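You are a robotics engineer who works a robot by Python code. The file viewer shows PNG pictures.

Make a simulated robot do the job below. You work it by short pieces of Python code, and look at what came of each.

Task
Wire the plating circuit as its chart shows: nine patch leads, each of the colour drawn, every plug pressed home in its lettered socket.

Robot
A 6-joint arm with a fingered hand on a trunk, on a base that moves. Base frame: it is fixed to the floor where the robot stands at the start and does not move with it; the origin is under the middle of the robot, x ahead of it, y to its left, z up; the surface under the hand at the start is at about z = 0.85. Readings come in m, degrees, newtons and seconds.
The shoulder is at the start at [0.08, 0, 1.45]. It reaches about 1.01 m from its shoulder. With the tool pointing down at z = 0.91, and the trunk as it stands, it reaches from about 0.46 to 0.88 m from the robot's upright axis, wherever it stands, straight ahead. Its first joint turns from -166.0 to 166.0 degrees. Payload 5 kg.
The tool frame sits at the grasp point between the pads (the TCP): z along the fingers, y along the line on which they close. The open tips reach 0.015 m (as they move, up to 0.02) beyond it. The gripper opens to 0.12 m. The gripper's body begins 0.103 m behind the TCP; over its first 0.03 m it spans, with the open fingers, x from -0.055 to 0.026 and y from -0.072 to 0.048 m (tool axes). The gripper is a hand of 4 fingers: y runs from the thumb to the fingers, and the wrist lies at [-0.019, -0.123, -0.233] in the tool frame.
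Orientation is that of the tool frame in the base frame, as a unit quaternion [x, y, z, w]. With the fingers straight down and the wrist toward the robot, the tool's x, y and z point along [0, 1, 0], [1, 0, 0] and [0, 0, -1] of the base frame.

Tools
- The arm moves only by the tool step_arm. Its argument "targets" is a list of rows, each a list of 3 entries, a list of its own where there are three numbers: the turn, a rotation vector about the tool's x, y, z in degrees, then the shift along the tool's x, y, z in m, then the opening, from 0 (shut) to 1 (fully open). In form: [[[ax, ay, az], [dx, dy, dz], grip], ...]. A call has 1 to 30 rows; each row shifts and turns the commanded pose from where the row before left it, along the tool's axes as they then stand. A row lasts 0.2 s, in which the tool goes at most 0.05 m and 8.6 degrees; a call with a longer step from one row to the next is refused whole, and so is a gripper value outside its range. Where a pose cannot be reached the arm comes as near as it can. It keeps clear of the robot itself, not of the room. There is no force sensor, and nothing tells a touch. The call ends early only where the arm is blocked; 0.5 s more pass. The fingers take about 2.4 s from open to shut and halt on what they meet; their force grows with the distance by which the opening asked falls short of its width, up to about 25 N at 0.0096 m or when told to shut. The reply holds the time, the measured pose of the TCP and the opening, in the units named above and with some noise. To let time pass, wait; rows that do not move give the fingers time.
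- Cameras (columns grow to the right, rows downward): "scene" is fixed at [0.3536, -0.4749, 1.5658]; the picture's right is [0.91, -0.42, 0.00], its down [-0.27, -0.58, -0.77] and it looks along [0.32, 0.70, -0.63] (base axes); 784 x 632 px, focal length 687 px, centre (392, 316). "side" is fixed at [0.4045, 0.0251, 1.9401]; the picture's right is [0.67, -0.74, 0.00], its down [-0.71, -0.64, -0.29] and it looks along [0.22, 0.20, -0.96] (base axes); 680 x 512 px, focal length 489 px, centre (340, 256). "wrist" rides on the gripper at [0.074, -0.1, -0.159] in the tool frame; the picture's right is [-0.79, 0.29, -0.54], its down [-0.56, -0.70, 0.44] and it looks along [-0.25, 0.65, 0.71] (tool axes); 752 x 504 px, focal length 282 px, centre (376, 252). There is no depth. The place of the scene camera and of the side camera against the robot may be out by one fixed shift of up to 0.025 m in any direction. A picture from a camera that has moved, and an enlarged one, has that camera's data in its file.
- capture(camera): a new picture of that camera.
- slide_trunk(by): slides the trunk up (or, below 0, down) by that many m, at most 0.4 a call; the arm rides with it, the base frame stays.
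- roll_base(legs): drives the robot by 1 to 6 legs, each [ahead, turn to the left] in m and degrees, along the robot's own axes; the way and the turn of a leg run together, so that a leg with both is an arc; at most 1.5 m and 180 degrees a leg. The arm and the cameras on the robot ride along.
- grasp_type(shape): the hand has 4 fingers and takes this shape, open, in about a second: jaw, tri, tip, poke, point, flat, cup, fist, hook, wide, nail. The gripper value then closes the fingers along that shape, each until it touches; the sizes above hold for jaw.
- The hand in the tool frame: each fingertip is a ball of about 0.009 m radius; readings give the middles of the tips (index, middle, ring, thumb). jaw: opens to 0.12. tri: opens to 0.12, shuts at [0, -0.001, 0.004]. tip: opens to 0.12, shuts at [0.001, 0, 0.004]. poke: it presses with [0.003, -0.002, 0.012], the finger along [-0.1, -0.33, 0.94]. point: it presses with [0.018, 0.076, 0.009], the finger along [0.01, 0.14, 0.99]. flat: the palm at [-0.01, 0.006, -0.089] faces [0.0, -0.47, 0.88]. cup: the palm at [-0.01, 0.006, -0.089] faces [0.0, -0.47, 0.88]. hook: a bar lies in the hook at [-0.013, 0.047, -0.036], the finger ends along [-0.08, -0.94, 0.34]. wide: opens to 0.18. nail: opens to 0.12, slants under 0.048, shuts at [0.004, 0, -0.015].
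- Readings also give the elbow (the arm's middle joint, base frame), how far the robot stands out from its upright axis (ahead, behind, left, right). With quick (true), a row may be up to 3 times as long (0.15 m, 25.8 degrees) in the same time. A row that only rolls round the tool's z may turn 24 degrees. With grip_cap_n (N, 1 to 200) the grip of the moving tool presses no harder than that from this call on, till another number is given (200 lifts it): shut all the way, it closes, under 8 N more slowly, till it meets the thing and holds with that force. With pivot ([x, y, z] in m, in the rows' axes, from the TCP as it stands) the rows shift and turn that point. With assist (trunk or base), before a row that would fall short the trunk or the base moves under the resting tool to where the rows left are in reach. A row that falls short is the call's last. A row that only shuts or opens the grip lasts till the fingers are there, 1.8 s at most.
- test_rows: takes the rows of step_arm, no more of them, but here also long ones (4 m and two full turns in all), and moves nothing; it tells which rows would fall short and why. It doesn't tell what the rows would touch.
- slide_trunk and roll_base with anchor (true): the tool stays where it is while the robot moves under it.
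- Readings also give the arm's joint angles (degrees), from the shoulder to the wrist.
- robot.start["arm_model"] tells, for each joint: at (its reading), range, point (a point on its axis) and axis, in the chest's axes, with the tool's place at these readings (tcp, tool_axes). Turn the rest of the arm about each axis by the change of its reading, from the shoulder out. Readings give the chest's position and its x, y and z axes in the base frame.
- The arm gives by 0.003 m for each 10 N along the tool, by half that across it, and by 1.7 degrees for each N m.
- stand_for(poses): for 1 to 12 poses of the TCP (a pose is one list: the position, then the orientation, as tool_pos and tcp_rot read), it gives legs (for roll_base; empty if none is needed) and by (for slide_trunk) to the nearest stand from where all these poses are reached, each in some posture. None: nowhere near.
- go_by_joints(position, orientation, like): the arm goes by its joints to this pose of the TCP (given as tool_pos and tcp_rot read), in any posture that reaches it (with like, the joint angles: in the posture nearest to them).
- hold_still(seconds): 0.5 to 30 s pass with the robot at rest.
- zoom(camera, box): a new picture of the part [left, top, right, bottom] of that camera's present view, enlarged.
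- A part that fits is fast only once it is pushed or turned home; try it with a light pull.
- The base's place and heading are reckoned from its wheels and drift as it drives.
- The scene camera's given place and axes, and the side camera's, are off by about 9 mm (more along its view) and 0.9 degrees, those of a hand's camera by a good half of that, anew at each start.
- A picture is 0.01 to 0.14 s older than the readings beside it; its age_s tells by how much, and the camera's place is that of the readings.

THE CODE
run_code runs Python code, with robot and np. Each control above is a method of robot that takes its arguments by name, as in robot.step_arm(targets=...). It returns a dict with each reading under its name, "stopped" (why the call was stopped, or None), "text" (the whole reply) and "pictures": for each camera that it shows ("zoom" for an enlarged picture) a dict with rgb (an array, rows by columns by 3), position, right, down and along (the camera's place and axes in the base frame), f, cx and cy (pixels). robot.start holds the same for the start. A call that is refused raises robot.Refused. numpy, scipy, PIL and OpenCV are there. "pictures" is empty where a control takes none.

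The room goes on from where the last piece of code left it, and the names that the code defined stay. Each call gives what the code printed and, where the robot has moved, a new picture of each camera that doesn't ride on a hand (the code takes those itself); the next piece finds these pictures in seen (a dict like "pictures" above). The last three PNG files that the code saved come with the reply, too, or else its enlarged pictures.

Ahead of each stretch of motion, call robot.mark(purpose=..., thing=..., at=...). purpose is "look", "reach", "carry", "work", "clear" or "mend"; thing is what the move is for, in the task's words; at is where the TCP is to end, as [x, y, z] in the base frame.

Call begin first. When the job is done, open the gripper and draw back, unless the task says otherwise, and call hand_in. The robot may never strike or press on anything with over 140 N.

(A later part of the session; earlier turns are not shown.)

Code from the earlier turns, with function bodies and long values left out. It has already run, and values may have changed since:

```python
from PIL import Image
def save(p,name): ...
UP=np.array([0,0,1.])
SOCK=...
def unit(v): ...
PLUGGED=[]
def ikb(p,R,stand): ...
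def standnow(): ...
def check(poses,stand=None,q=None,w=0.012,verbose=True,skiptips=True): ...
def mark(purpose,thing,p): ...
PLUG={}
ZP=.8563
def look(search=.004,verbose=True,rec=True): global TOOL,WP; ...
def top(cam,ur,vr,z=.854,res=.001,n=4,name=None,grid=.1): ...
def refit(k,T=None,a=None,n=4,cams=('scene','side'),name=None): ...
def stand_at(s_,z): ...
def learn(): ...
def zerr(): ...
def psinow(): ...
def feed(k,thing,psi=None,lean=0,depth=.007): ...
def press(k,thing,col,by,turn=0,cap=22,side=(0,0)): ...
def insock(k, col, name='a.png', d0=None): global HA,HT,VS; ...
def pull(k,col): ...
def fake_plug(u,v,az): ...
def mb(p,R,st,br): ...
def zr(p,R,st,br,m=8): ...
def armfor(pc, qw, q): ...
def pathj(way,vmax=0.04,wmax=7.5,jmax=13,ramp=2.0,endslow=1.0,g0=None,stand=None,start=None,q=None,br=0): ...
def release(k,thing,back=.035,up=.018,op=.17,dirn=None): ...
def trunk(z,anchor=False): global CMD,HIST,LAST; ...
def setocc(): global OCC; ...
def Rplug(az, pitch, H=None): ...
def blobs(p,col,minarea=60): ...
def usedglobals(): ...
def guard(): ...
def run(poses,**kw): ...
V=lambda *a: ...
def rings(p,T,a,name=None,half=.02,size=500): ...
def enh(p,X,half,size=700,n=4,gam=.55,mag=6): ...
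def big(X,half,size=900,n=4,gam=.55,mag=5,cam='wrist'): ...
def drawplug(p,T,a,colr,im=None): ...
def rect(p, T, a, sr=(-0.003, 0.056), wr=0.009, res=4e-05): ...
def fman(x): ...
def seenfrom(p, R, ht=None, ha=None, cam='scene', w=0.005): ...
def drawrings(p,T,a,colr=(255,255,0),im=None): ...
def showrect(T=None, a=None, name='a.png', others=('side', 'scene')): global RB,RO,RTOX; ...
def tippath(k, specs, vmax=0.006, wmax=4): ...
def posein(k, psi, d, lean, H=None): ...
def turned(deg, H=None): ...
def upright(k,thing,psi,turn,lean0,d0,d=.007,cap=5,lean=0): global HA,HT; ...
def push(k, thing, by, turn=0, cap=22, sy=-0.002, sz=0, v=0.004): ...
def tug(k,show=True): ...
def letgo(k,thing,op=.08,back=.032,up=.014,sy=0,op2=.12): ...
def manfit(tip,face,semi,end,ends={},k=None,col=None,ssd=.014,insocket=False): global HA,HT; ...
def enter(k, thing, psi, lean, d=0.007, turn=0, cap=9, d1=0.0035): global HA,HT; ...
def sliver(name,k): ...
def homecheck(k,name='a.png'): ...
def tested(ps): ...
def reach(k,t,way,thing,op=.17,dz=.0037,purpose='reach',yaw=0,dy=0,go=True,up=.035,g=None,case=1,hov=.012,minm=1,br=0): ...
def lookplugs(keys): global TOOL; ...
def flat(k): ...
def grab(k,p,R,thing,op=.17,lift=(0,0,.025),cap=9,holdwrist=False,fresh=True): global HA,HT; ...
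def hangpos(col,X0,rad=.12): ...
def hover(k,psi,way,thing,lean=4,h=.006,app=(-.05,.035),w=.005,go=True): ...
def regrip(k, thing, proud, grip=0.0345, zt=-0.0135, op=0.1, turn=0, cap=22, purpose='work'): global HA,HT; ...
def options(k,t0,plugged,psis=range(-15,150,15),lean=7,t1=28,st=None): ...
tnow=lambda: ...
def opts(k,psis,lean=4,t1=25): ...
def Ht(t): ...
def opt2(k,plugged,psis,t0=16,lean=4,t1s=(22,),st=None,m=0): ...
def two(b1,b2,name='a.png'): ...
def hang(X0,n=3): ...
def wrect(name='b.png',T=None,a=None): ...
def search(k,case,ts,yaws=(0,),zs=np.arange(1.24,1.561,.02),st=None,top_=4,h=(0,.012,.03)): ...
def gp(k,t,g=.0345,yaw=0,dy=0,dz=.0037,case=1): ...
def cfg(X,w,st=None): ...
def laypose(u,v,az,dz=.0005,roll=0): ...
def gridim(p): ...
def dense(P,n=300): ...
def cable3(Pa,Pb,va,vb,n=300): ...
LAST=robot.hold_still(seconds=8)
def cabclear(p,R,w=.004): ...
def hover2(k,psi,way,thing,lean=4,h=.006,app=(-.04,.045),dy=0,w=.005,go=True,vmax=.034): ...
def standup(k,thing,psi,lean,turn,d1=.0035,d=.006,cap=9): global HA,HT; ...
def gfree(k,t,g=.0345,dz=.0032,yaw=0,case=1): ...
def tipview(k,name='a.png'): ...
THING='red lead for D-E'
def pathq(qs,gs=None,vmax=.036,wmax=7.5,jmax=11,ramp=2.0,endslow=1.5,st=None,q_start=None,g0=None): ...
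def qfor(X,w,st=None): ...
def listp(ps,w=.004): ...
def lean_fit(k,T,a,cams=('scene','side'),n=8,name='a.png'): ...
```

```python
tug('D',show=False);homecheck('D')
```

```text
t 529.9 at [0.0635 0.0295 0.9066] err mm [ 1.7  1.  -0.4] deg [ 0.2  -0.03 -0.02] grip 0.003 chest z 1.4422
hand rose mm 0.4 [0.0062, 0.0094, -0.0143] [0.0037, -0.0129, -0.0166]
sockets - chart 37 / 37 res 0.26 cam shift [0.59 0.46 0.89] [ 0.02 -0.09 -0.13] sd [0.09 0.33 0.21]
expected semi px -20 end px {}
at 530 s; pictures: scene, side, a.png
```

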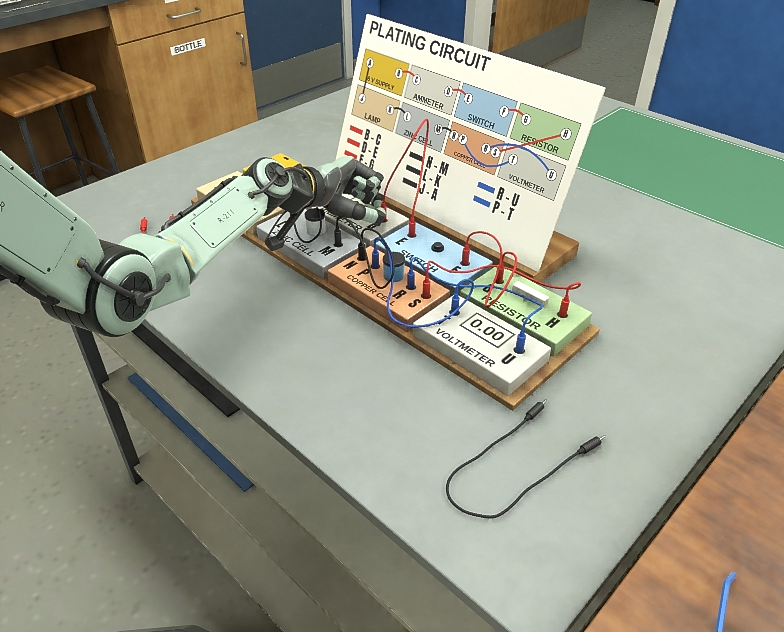

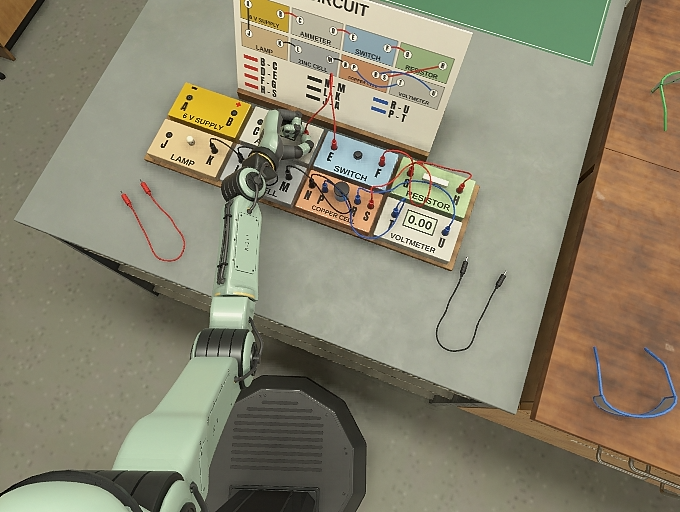

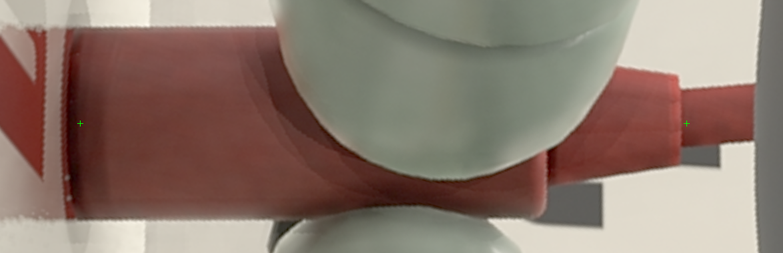

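```python
letgo('D',THING,op=.09,back=.024,up=.038,op2=.13);PLUGGED.append('D')
THING='red lead for B-C'
way=[(V(-.01,.08,1.0),None,.15),(V(-.15,.26,1.0),None,.17)]
p,R,ps=reach('R1b',19,way,THING,g=.0345,op=.17,go=False,up=.04,hov=.015)
listp(ps,.02)
OCC=None;top('side',(-.38,.0),(.1,.5),res=.0005,name='a.png')
```

```text
rows 5 margin 52 maxdq 3 elbow z 1.07 clear (0.0143, 'mod', 'index', 0) q_end [ -3.  20.   0.  76. -40. -37. -27.]
t 532.8 at [0.0454 0.0449 0.9455] err mm [1.2 0.1 0.5] deg [ 0.2  -0.03 -0.02] grip 0.0143 chest z 1.4424
rows 20 margin 32 maxdq 9 elbow z 1.05 clear (0.0193, 'table', 'thumb', 19) q_end [-41.  25.   0.  68. -39. -80. 103.]
grasp clear [(0.004, 'R1a', 'index'), (0.0043, 'table', 'thumb'), (0.0722, 'board', 'index')] marg 37
0 [0.041 0.046 0.951] [ -4  19   0  78 -40 -37 -26] az 113 el -87 (0.0307, 'pD', 'index')
1 [0.03  0.052 0.967] [ -4  18   0  82 -40 -39 -21] az 86 el -82 (0.039, 'pM', 'thumb')
2 [0.015 0.061 0.986] [ -6  16   0  88 -40 -41 -15] az 80 el -75 (0.0467, 'pM', 'thumb')
3 [-0.001  0.073  0.998] [ -7  14   0  92 -40 -43  -9] az 79 el -68 (0.0564, 'pM', 'thumb')
4 [-0.018  0.087  1.   ] [ -9  13   0  95 -40 -46  -2] az 81 el -61 (0.0612, 'zinc', 'thumb')
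5 [-0.036  0.106  1.   ] [-11  12   0  97 -40 -48   5] az 82 el -55 (0.0619, 'zinc', 'thumb')
6 [-0.055  0.128  1.   ] [-13  11   0  99 -40 -51  12] az 83 el -48 (0.0673, 'pL', 'thumb')
7 [-0.073  0.153  1.   ] [-16  11   0 101 -40 -54  20] az 84 el -41 (0.0712, 'pL', 'thumb')
8 [-0.092  0.178  1.   ] [-19  11   0 102 -40 -57  27] az 84 el -34 (0.0852, 'pL', 'thumb')
9 [-0.11   0.204  1.   ] [-21  11   0 102 -39 -59  35] az 84 el -28 (0.0912, 'pK', 'index')
10 [-0.128  0.23   1.   ] [-24  11   0 103 -39 -62  43] az 83 el -22 (0.1, 'pK', 'index')
11 [-0.145  0.254  1.   ] [-27  12   0 103 -39 -65  50] az 81 el -16 (0.1129, 'pK', 'index')
12 [-0.162  0.276  0.997] [-29  12   0 102 -39 -68  58] az 79 el -10 (0.1232, 'pK', 'index')
13 [-0.179  0.299  0.986] [-32  14   0 100 -39 -71  67] az 76 el -6 (0.1229, 'mod', 'index')
14 [-0.196  0.322  0.968] [-35  15   0  96 -39 -75  76] az 72 el -4 (0.113, 'mod', 'index')
15 [-0.213  0.346  0.944] [-37  18   0  90 -39 -79  85] az 68 el -3 (0.0978, 'table', 'thumb')
16 [-0.227  0.366  0.915] [-40  22   0  82 -38 -82  93] az 62 el -4 (0.0701, 'table', 'thumb')
17 [-0.235  0.376  0.885] [-41  25   0  73 -38 -83 100] az 58 el -7 (0.0417, 'table', 'thumb')
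18 [-0.235  0.376  0.866] [-41  26   0  69 -39 -81 102] az 58 el -7 (0.0222, 'table', 'thumb')
19 [-0.235  0.376  0.859] [-41  25   0  68 -39 -80 103] az 58 el -7 (0.015, 'table', 'thumb')
at 533 s; pictures: scene, side, a.png
```

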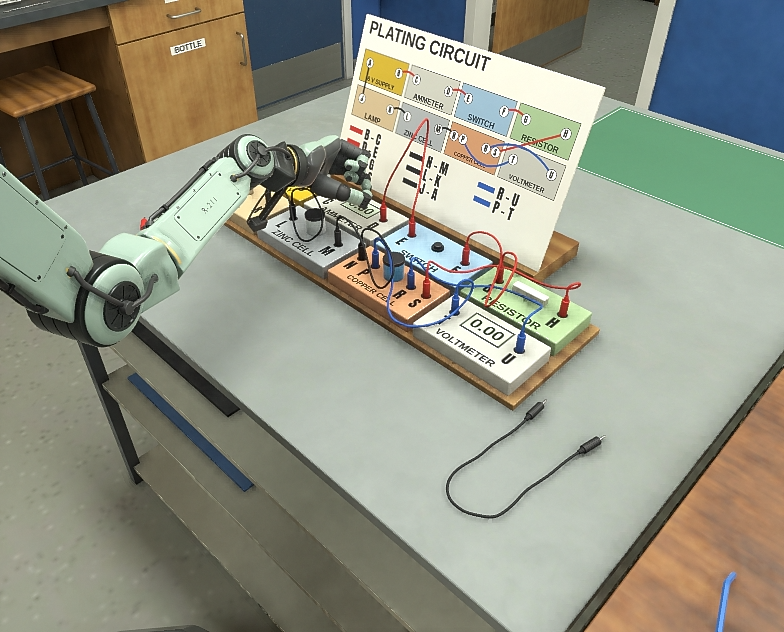

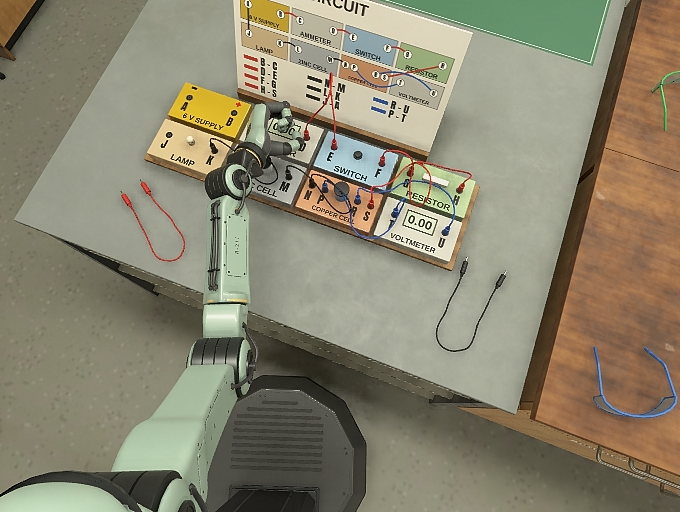

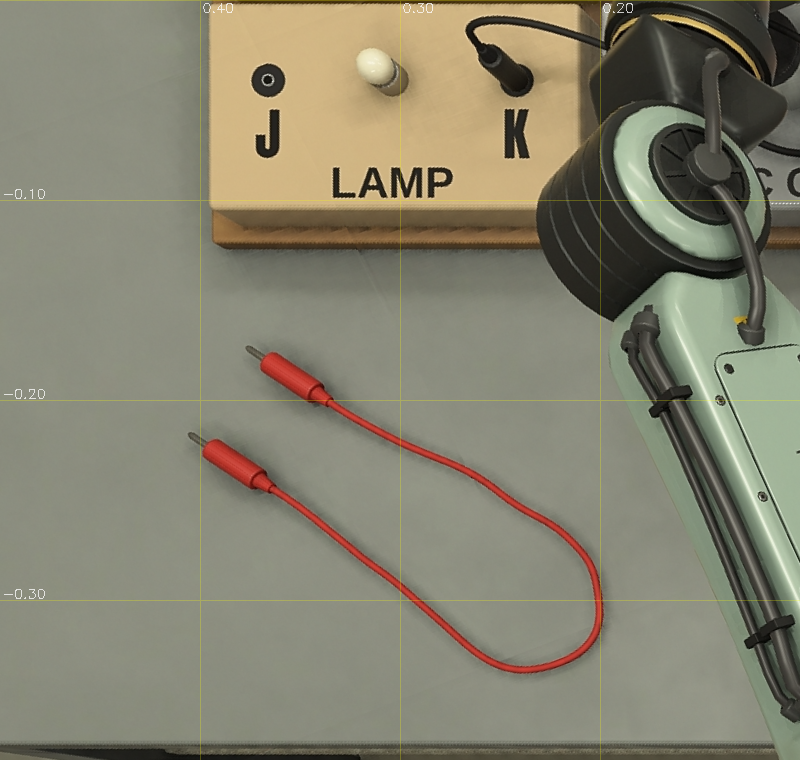

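```python
p,R,ps=reach('R1b',19,way,THING,g=.0345,op=.17,go=True,up=.04,hov=.015)
look();setocc();refit('R1b',cams=('wrist','scene','side'),name='a.png',n=6);save(WP,'b.png')
```

```text
rows 20 margin 32 maxdq 9 elbow z 1.05 clear (0.0193, 'table', 'thumb', 19) q_end [-41.  25.   0.  68. -39. -80. 103.]
grasp clear [(0.004, 'R1a', 'index'), (0.0043, 'table', 'thumb'), (0.0722, 'board', 'index')] marg 37
t 537.2 at [-0.2354  0.3776  0.8615] err mm [-0.6  1.4  2.8] deg [ 0.24  0.2  -0.23] grip 0.0204 chest z 1.4423
sockets ABCJ chart 39 / 39 res 0.26 cam shift [0.22 0.71 0.79] [-0.04 -0.02  0.02] sd [0.29 0.09 0.38]
R1b energy [np.float64(36.0), np.float64(36.0), np.float64(36.0), np.float64(36.0), np.float64(35.9)] tip spread mm [0.   0.   0.01]
plug tip [-0.2176  0.4044  0.8565] axis [ 0.5447  0.8386 -0.0072] inl [50, 6, 0] sd mm [0.09 0.04 0.16]
at 537 s; pictures: scene, side, a.png, b.png
```

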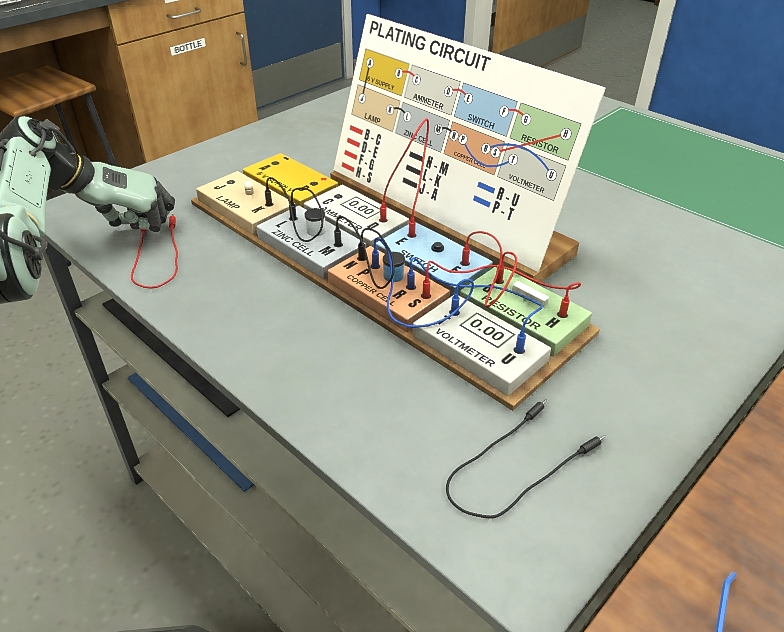

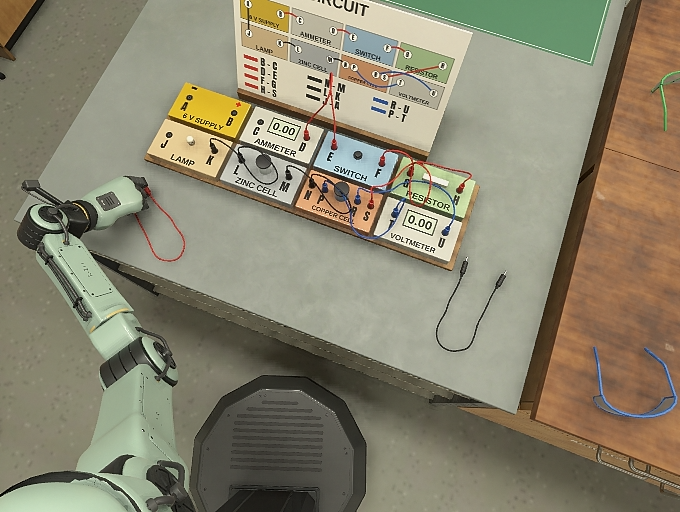

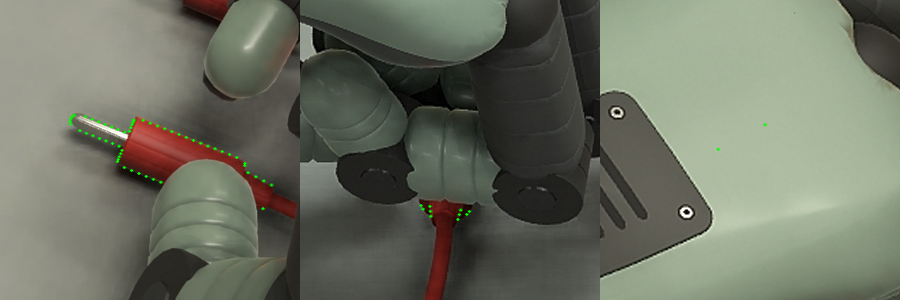

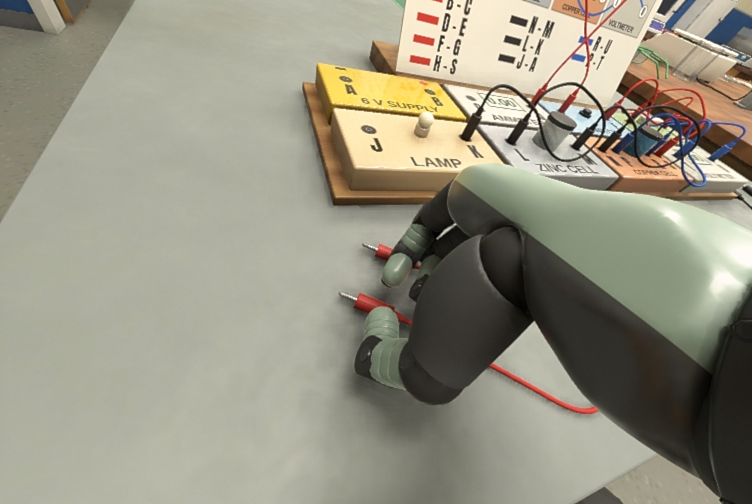

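```python
p,R=gp('R1b',19,.0345,0,0,dz=.0032)
mark('reach',THING,p)
grab('R1b',p,R,THING,op=.17,lift=(-.002,-.004,.028),fresh=False)
```

```text
corr mm [-0.5 -1.7 -0.8]
t 538.9 at [-0.2337  0.3754  0.8439] err mm [1.5 1.  1.4] deg [-0.06  0.05  0.08] grip 0.0101 chest z 1.4433
[0.005, 0.012, -0.0144] [0.0029, -0.0167, -0.0173] tips z [0.8592 0.8612]
t 540.5 at [-0.2369  0.372   0.8704] err mm [ 0.3  1.6 -0.1] deg [-0.06  0.05  0.08] grip 0.0048 chest z 1.4433
[0.0052, 0.0101, -0.0151] [0.0033, -0.0146, -0.0175]
sockets ABCJ chart 52 / 52 res 0.21 cam shift [1.05 1.   0.71] [-0.06  0.07  0.  ] sd [0.23 0.08 0.32]
expected semi px -2 end px {'side': array([300., 780.]), 'scene': array([729., 754.])}
at 541 s; pictures: scene, side, a.png
```

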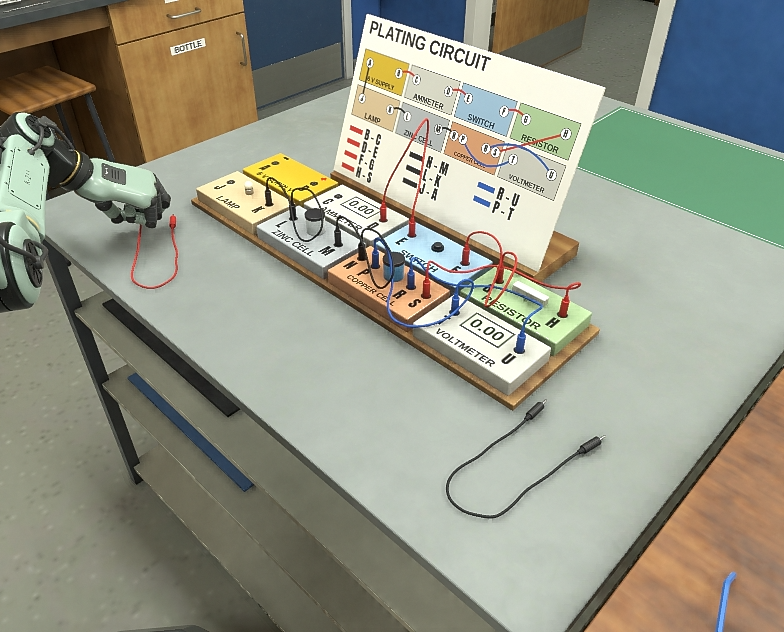

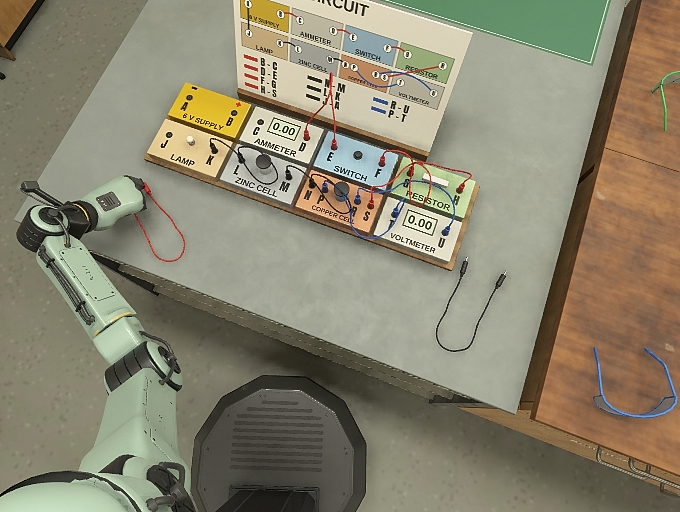

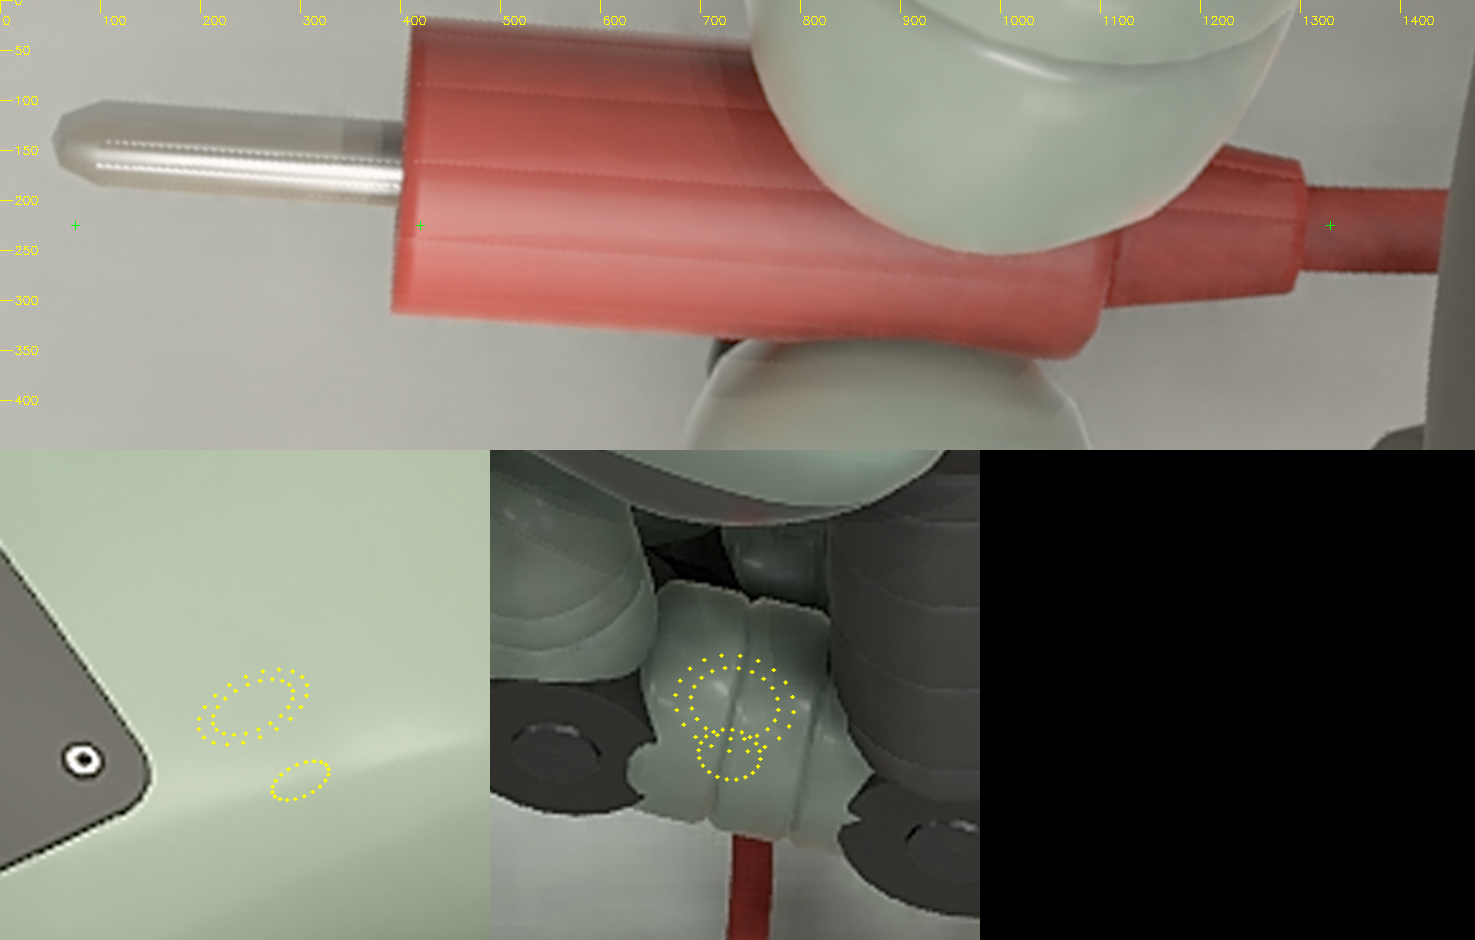

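```python
manfit((52,140),(402,164),-2,(1298,226),{})
PLUG.pop('R1b',None)
for X in(V(-.185,.385,1.315),V(-.215,.16,1.315)):
  for w in([100,-80,22],[100,-70,25],[100,-60,30],[95,-50,30],[105,-45,35]): cfg(X,w)
for k,pl_ in(('C',[]),('B',['C'])):
    opt2(k,PLUGGED+pl_,range(35,75,5),t0=17,lean=7,t1s=(28,),m=-.01)
    for psi in range(36,72,4):
        p_,R_=posein(k,psi,.003,7,Ht(17));c=p_+R_@V(.074,-.1,-.159);d=unit((SOCK[k]-c)*V(1,1,0))
        print(psi,np.round(c,3),{j:round(float(np.cross(d,X-c)[2]),4) for j,X in(('lamp',V(-.055,.285,0)),('K',SOCK['K']),('L',SOCK['L']),('zn',V(-.053,.095,0)))},np.round(np.degrees(ikb(p_,R_,standnow())[0])))
```

```text
res max 1.0 [] in hand [ 0.0356 -0.0048  0.0009] [ 0.9327 -0.0579  0.3559] t=20.9 tips [13.6 13.1] sd [0.4 0.3 0.7] 
[-0.185  0.385  1.315] [ -6.  45.   0.  61. 100. -80.  22.] marg 35 pin az -179 el 82 z [-0.8   0.55  0.25] y [0.57 0.82 0.02] cam [ 0.08 -0.18  0.03]
[-0.185  0.385  1.315] [ -6.  38.   0.  71. 100. -70.  25.] marg 45 pin az -161 el 84 z [-0.7   0.64  0.31] y [0.68 0.73 0.03] cam [ 0.06 -0.19  0.02]
[-0.185  0.385  1.315] [ -8.  32.   0.  79. 100. -60.  30.] marg 55 pin az -82 el 86 z [-0.59  0.69  0.41] y [ 0.76  0.65 -0.02] cam [ 0.04 -0.2   0.  ]
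[-0.185  0.385  1.315] [ -9.  27.   0.  87.  95. -50.  30.] marg 60 pin az -119 el 85 z [-0.48  0.78  0.4 ] y [0.86 0.52 0.02] cam [ 0.01 -0.2   0.  ]
[-0.185  0.385  1.315] [-12.  25.   0.  85. 105. -45.  35.] marg 59 pin az -44 el 73 z [-0.4   0.68  0.61] y [ 0.81  0.58 -0.12] cam [ 0.01 -0.2  -0.03]
[-0.215  0.16   1.315] [ 17.  23.   0. 102. 100. -80.  22.] marg 35 pin az 175 el 64 z [-0.59  0.8   0.08] y [0.78 0.55 0.3 ] cam [ 0.   -0.2   0.03]
[-0.215  0.16   1.315] [ 16.  16.   0. 107. 100. -70.  25.] marg 40 pin az -178 el 70 z [-0.48  0.85  0.22] y [0.87 0.43 0.25] cam [-0.02 -0.2   0.01]
[-0.215  0.16   1.315] [ 14.  10.   0. 111. 100. -60.  30.] marg 36 pin az -156 el 78 z [-0.37  0.85  0.37] y [0.93 0.33 0.16] cam [-0.04 -0.2  -0.01]
[-0.215  0.16   1.315] [ 12.   5.   0. 117.  95. -50.  30.] marg 30 pin az -160 el 78 z [-0.23  0.9   0.38] y [0.97 0.18 0.15] cam [-0.07 -0.19 -0.01]
[-0.215  0.16   1.315] [  8.   3.   0. 113. 105. -45.  35.] marg 34 pin az -86 el 73 z [-0.21  0.77  0.61] y [ 0.96  0.27 -0.  ] cam [-0.05 -0.19 -0.04]
== C with LKRUSHTPNMGFED
35 28 (0.0123, 'pK', 'palm') (0.007, 'pK', 'palm') 124-144 124-144
40 28 (0.0127, 'pK', 'palm') (0.0075, 'pK', 'palm') 124-146 124-146
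45 28 (0.0137, 'pK', 'palm') (0.0088, 'pK', 'palm') 124-148 124-148
50 28 (0.0157, 'pK', 'palm') (0.011, 'pK', 'palm') 124-150 124-150
55 28 (0.018, 'pK', 'palm') (0.0135, 'pK', 'palm') 124-150 124-150
60 28 (0.0166, 'pL', 'palm') (0.0115, 'pL', 'thumb') 124-152 124-152
65 28 (0.0131, 'pL', 'palm') (0.0079, 'pL', 'palm') 124-152 124-152
70 28 (0.0106, 'pL', 'palm') (0.0052, 'pL', 'palm') 124-152 124-152
36 [-0.118  0.229  0.912] {'lamp': 0.0765, 'K': 0.0213, 'L': -0.0431, 'zn': -0.0975} [-15.  42.   0.  30. -83. -46.  25.]
40 [-0.123  0.217  0.912] {'lamp': 0.0869, 'K': 0.0302, 'L': -0.0359, 'zn': -0.092} [-15.  38.   0.  38. -79. -42.  18.]
44 [-0.127  0.204  0.912] {'lamp': 0.0969, 'K': 0.039, 'L': -0.0286, 'zn': -0.086} [-14.  35.   0.  44. -76. -38.  13.]
48 [-0.13   0.191  0.912] {'lamp': 0.1065, 'K': 0.0476, 'L': -0.0211, 'zn': -0.0796} [-12.  32.   0.  49. -72. -34.   7.]
52 [-0.132  0.178  0.912] {'lamp': 0.1155, 'K': 0.0559, 'L': -0.0135, 'zn': -0.0728} [-11.  30.   0.  52. -68. -30.   1.]
56 [-0.133  0.165  0.912] {'lamp': 0.1239, 'K': 0.064, 'L': -0.0059, 'zn': -0.0657} [-10.  28.   0.  55. -62. -25.  -7.]
60 [-0.133  0.152  0.912] {'lamp': 0.1318, 'K': 0.0718, 'L': 0.0018, 'zn': -0.0582} [ -8.  27.   0.  58. -54. -21. -16.]
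64 [-0.133  0.139  0.912] {'lamp': 0.139, 'K': 0.0792, 'L': 0.0095, 'zn': -0.0505} [ -7.  26.   0.  60. -42. -18. -29.]
68 [-0.131  0.126  0.912] {'lamp': 0.1455, 'K': 0.0862, 'L': 0.0171, 'zn': -0.0425} [ -5.  25.   0.  61. -25. -15. -46.]
== B with LKRUSHTPNMGFEDC
35 28 (0.0146, 'mod', 'cam') (0.0243, 'lamp', 'palm') 124-136 124-138
40 28 (0.0189, 'mod', 'cam') (0.0228, 'lamp', 'palm') 124-140 124-140
45 28 (0.025, 'pK', 'thumb') (0.021, 'pK', 'thumb') 124-142 124-142
50 28 (0.0221, 'pK', 'thumb') (0.0176, 'pK', 'thumb') 124-144 124-144
55 28 (0.0192, 'pK', 'thumb') (0.0137, 'pK', 'thumb') 124-146 124-146
60 28 (0.0166, 'pK', 'palm') (0.0115, 'pK', 'thumb') 124-148 124-148
65 28 (0.0131, 'pK', 'palm') (0.0079, 'pK', 'palm') 124-148 124-148
70 28 (0.0106, 'pK', 'palm') (0.0052, 'pK', 'palm') 124-150 124-150
Traceback (most recent call last):
  File "code289", line 9, in <module>
    print(psi,np.round(c,3),{j:round(float(np.cross(d,X-c)[2]),4) for j,X in(('lamp',V(-.055,.285,0)),('K',SOCK['K']),('L',SOCK['L']),('zn',V(-.053,.095,0)))},np.round(np.degrees(ikb(p_,R_,standnow())[0])))
                                                                                                                                                                                   ~~~~~~~~~~~~~~~~~~~~~^^^
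IndexError: list index out of range
at 541 s; pictures: none, as the robot has not moved
```

```python
way=[(V(-.215,.375,1.0),V(5,-66,85),0),(V(-.19,.385,1.17),V(70,-52,45),0),(V(-.183,.388,1.265),V(92,-54,32),0),(V(-.182,.388,1.315),V(97,-55,30),0)]
ps=pathj(way,vmax=.03,endslow=4);mm,dq,cl,_=check(ps,w=.004);listp(ps[::3]);assert mm>4 and len(ps)<=30
mark('carry',THING,SOCK['C']+UP*.03);run(ps,grip_cap_n=9)
ps=pathj([(V(-.216,.14,1.312),V(97,-55,30),0)],ramp=6.3,vmax=.03);check(ps,w=.004);run(ps,grip_cap_n=9);print(LAST['fingertips'][0],LAST['fingertips'][3])
print([np.round(x[1][0],3).tolist() if x[1] else None for x in [hangpos('R',V(-.21,.128,.91)) for i in range(6)]])
```

```text
rows 22 margin 34 maxdq 11 elbow z 1.06 clear (0.036, 'table', 'thumb', 0) q_end [ -8.  30.   0.  83.  97. -55.  30.]
0 [-0.236  0.37   0.875] [-40  23   0  74 -37 -81 100] az 61 el -0 (0.0314, 'table', 'thumb')
1 [-0.227  0.372  0.929] [-33  16   0  92 -19 -74  95] az 63 el 16 (0.0714, 'table', 'ring')
2 [-0.214  0.375  1.003] [-22  13   0 101   6 -66  84] az 65 el 33 (0.1226, 'table', 'ring')
3 [-0.202  0.38   1.079] [-13  14   0  99  37 -58  67] az 69 el 52 (0.1488, 'pK', 'palm')
4 [-0.191  0.385  1.162] [ -9  19   0  92  68 -52  46] az 71 el 72 (0.1836, 'pK', 'palm')
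5 [-0.184  0.388  1.245] [ -8  25   0  85  89 -54  34] az 62 el 86 (0.1814, 'pL', 'wrist')
6 [-0.182  0.388  1.297] [ -8  29   0  83  96 -55  30] az -95 el 88 (0.1969, 'pL', 'wrist')
7 [-0.182  0.388  1.315] [ -8  30   0  83  97 -55  30] az -107 el 86 (0.2065, 'pL', 'wrist')
t 545.4 at [-0.1806  0.3881  1.3147] err mm [ 1.4  0.1 -0.3] deg [-0.15  0.19 -0.17] grip 0.0039 chest z 1.443
rows 15 margin 31 maxdq 4 elbow z 1.04 clear (0.2065, 'pL', 'wrist', 0) q_end [ 15.   6.   0. 116.  97. -55.  30.]
t 549.0 at [-0.2156  0.141   1.3119] err mm [ 0.4  1.  -0.1] deg [-0.26  0.18  0.1 ] grip 0.0034 chest z 1.443
[0.0058, 0.01, -0.0144] [0.0026, -0.0137, -0.0174]
[[-0.187, 0.128, 0.897], [-0.205, 0.13, 0.9], None, [-0.202, 0.137, 0.886], [-0.19, 0.126, 0.899], [-0.217, 0.149, 0.881]]
at 551 s; pictures: scene, side
```

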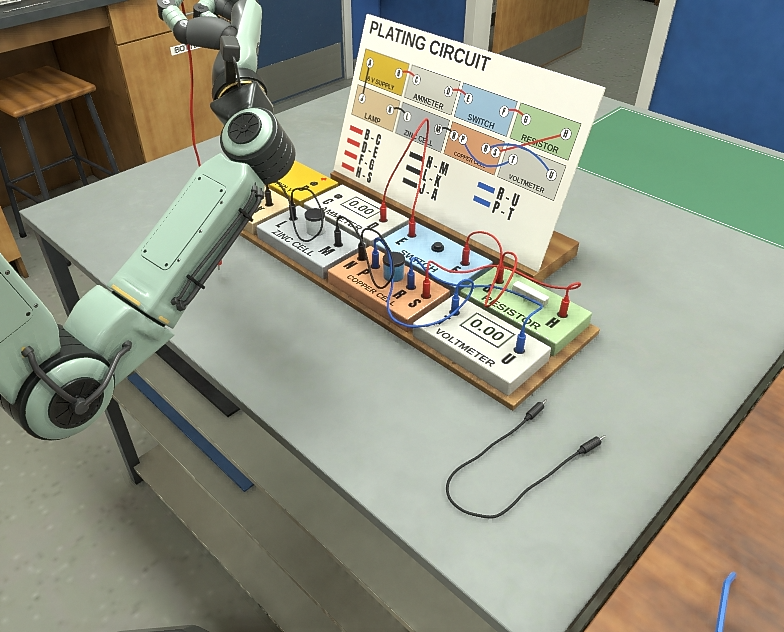

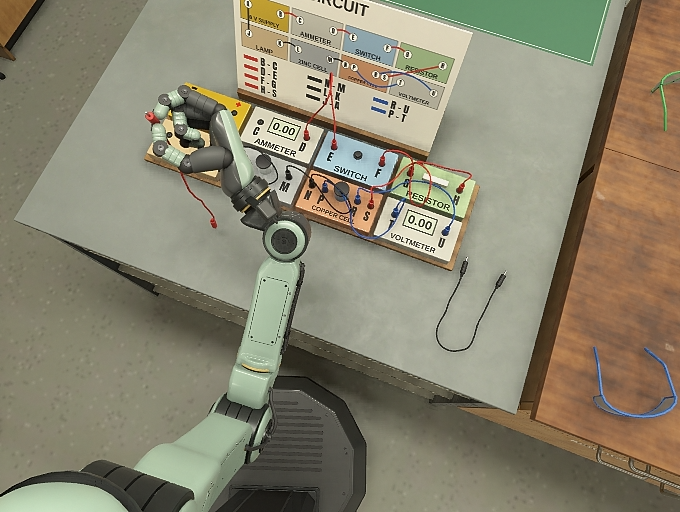

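```python
LAST=robot.hold_still(seconds=4)
way=[(V(-.221,.139,1.283),V(96,-55,27),0),(V(-.208,.121,1.235),V(88,-60,-5),0),(V(-.18,.098,1.17),V(70,-62,-48),0)]
ps=pathj(way,vmax=.018);mm,dq,cl,_=check(ps,w=.004);listp(ps[-1:]);assert mm>4
run(ps,grip_cap_n=9)
trunk(1.34);look();showrect();print(LAST['fingertips'],LAST['grip_width'])
OCC=None;a_=top('scene',(-.33,-.03),(-.05,.3),res=.0005,grid=.05);b_=top('side',(-.33,-.03),(-.05,.3),res=.0005,grid=.05)
Image.fromarray(np.hstack([a_,b_])).save('b.png')
```

```text
rows 17 margin 23 maxdq 6 elbow z 1.04 clear (0.2315, 'table', 'wrist', 2) q_end [ 21.   2.   0. 124.  70. -62. -48.]
0 [-0.18   0.098  1.17 ] [ 21   2   0 124  70 -62 -48] az 129 el -13 (0.2556, 'zinc', 'thumb')
t 559.4 at [-0.1796  0.0991  1.169 ] err mm [ 0.4  1.1 -1. ] deg [ 0.25 -0.08 -0.19] grip 0.0034 chest z 1.443
trunk 1.3382 None at [-0.1806  0.0989  1.0683] err mm [-0.6  0.8  0.7] deg [ 0.28 -0.04 -0.04]
sockets ACJ chart 48 / 48 res 0.21 cam shift [1.07 1.17 0.15] [ 0.01 -0.04  0.04] sd [0.13 0.37 0.32]
expected semi px -2 end px {'side': array([347., 653.]), 'scene': array([841., 677.])}
[[0.0058, 0.01, -0.0144], [-0.0107, -0.004, -0.0656], [-0.0328, -0.0064, -0.0749], [0.0026, -0.0137, -0.0174]] 0.0034
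at 562 s; pictures: scene, side, a.png, b.png
```

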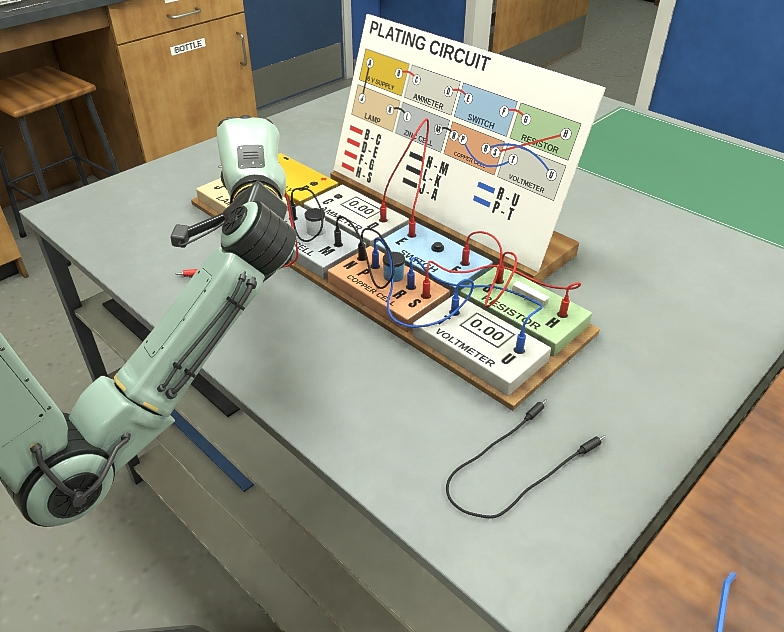

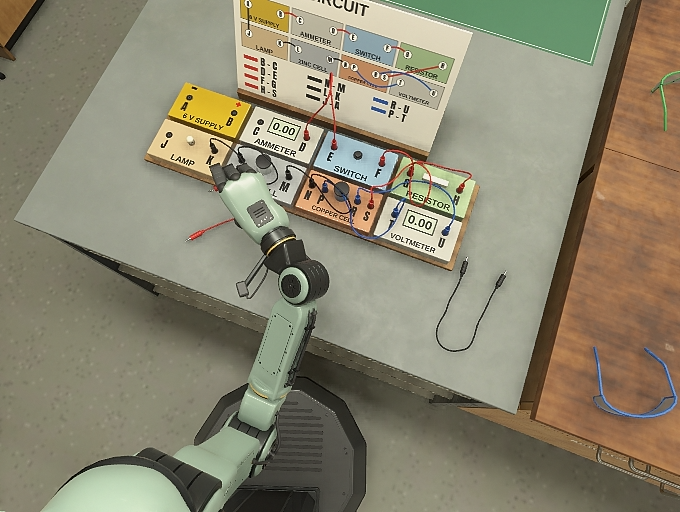

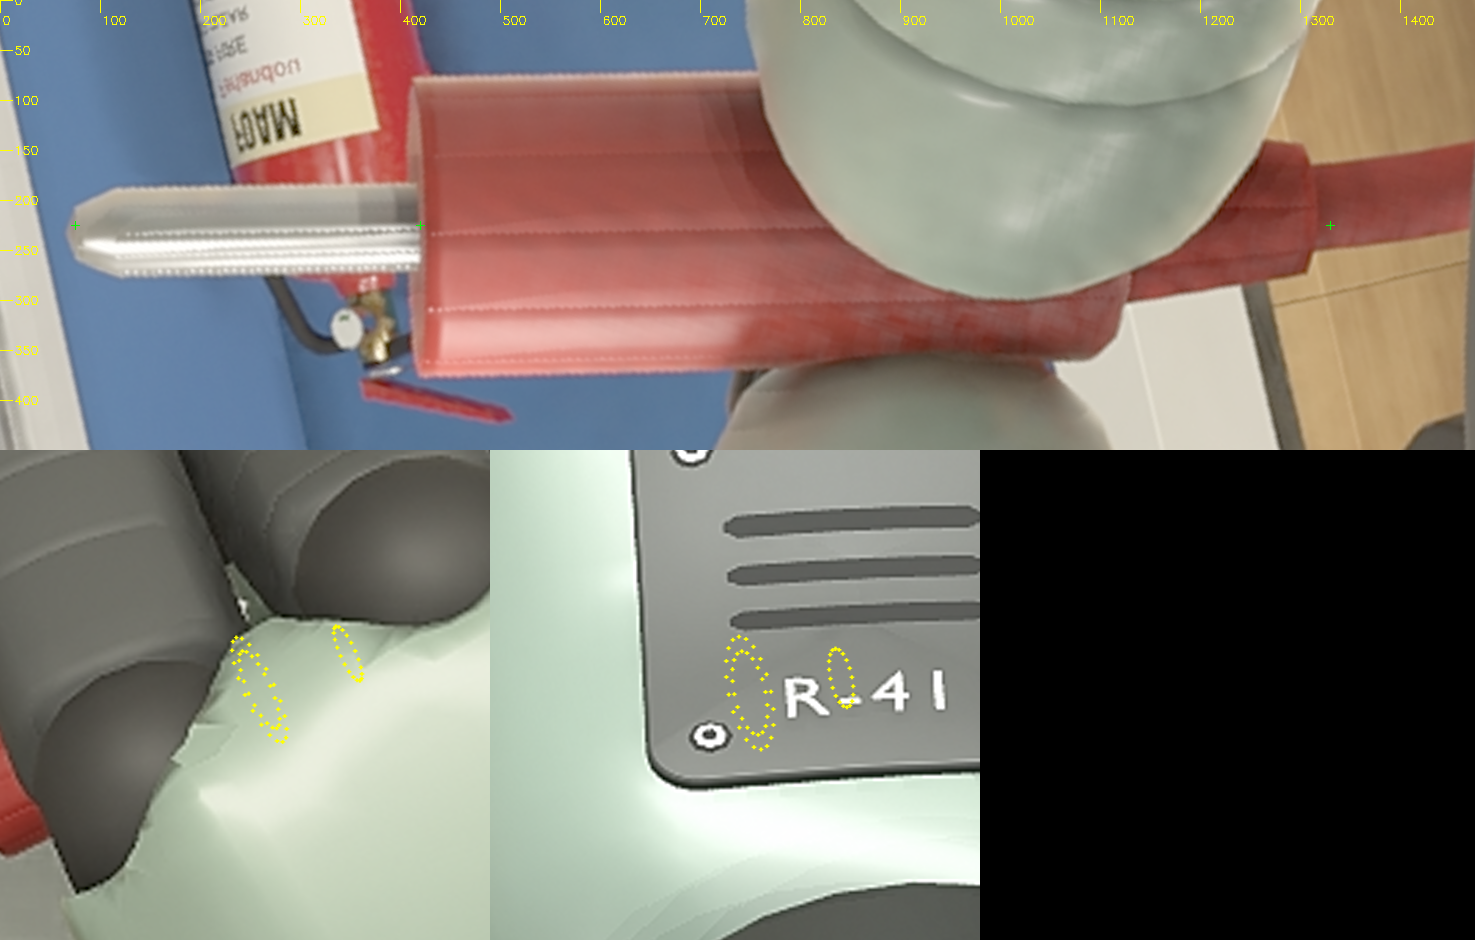

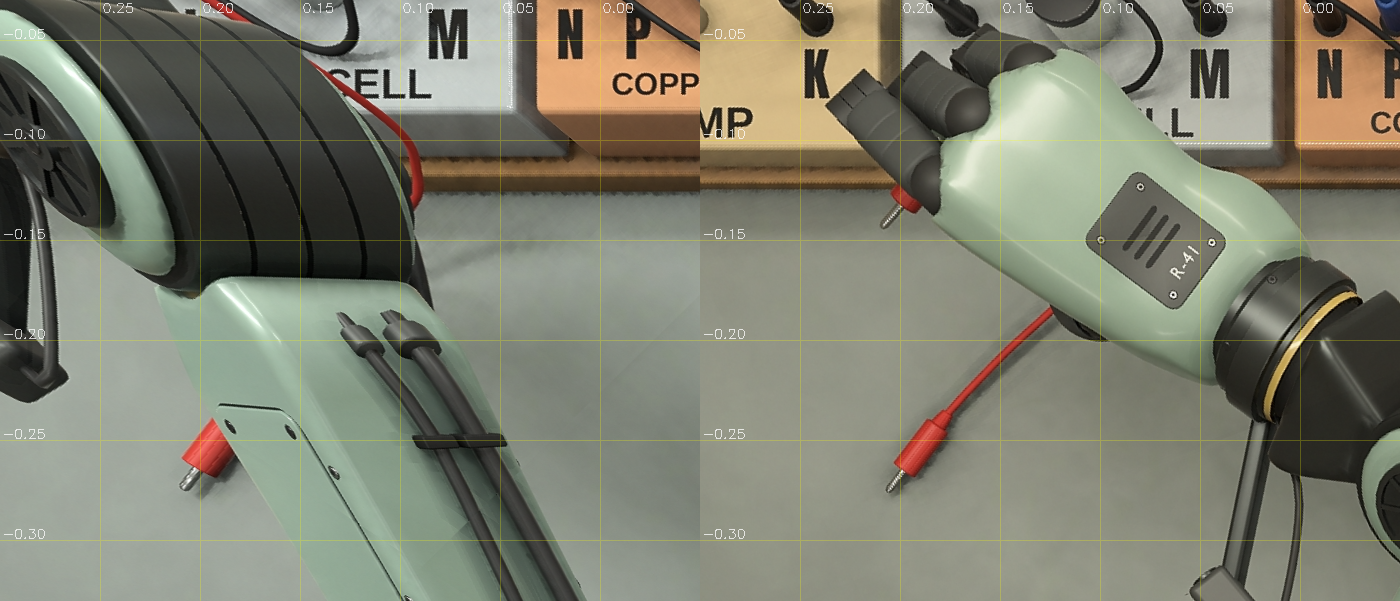

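```python
manfit((67,234),(416,227),7,(1312,208),{})
PLUG['R1a']=(V(-.275,.207,ZP),unit(V(-.78,.62,0)))
opts('C',(46,50),lean=8,t1=28)
way=[(V(-.085,.115,1.035),None,0)]
ps=hover2('C',48,way,THING,lean=8,app=(-.02,.055),go=False)
print(np.round([a_+b_@V(.076,-.112,-.168) for a_,b_,_ in ps],3)[::2])
```

```text
res max 1.2 [] in hand [ 0.0361 -0.0052 -0.0003] [ 0.9517 -0.0706  0.2988] t=17.4 tips [13.6 12.7] sd [0.7 0.6 0.1] 
46 [(0.0179, 'pK', 'palm'), (0.0233, 'mod', 'cam')] [(0.0101, 'pK', 'palm'), (0.0201, 'pL', 'thumb')] 54 54
50 [(0.0196, 'pK', 'palm'), (0.0236, 'mod', 'thumb')] [(0.0119, 'pK', 'palm'), (0.0174, 'pL', 'thumb')] 57 56
rows 17 margin 22 maxdq 11 elbow z 0.93 clear (0.0268, 'pK', 'palm', 16) q_end [-12.  30.   0.  72. -49. -44. -21.]
0 [-0.205  0.119  1.062] (0.1691, 'table', 'wrist') {}
1 [-0.185  0.122  1.053] (0.1544, 'zinc', 'thumb') {}
2 [-0.157  0.128  1.042] (0.1342, 'zinc', 'thumb') {}
3 [-0.129  0.134  1.03 ] (0.1147, 'zinc', 'thumb') {}
4 [-0.101  0.14   1.018] (0.0974, 'zinc', 'thumb') {}
5 [-0.07   0.149  1.007] (0.0849, 'zinc', 'thumb') {}
6 [-0.039  0.159  0.996] (0.0782, 'zinc', 'thumb') {}
7 [-0.011  0.167  0.986] (0.0715, 'pL', 'thumb') {}
8 [0.013 0.173 0.975] (0.071, 'pL', 'thumb') {}
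9 [0.031 0.176 0.963] (0.0705, 'pL', 'thumb') {}
10 [0.041 0.174 0.952] (0.0637, 'pL', 'thumb') {}
11 [0.046 0.169 0.94 ] (0.0564, 'pL', 'thumb') {}
12 [0.049 0.163 0.929] (0.0493, 'pL', 'thumb') {}
13 [0.052 0.158 0.916] (0.0417, 'pL', 'thumb') {}
14 [0.054 0.156 0.906] (0.0338, 'pK', 'palm') {}
15 [0.055 0.155 0.899] (0.0286, 'pK', 'palm') {}
16 [0.055 0.155 0.897] (0.0268, 'pK', 'palm') {}
[[-0.356 -0.016  1.076]
 [-0.325  0.019  1.074]
 [-0.284  0.066  1.063]
 [-0.233  0.12   1.045]
 [-0.185  0.168  1.02 ]
 [-0.158  0.192  0.989]
 [-0.149  0.193  0.959]
 [-0.144  0.19   0.934]
 [-0.143  0.189  0.925]]
at 562 s; pictures: none, as the robot has not moved
```

```python
hover2('C',48,way,THING,lean=8,app=(-.02,.055));save(WP,'b.png')
```

```text
rows 17 margin 22 maxdq 11 elbow z 0.93 clear (0.0268, 'pK', 'palm', 16) q_end [-12.  30.   0.  72. -49. -44. -21.]
t 565.9 at [0.0698 0.1455 0.9289] err mm [ 1.2 -1.  -0.4] deg [-0.11 -0.09  0.07] grip 0.0039 chest z 1.3382
sockets - chart 25 / 25 res 0.20 cam shift [ 1.18 -0.17  0.99] [-0.05  0.04 -0.1 ] sd [0.31 0.35 0.28]
expected semi px 7 end px {'side': array([242., 624.]), 'scene': array([746., 593.])}
at 566 s; pictures: scene, side, a.png, b.png
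```

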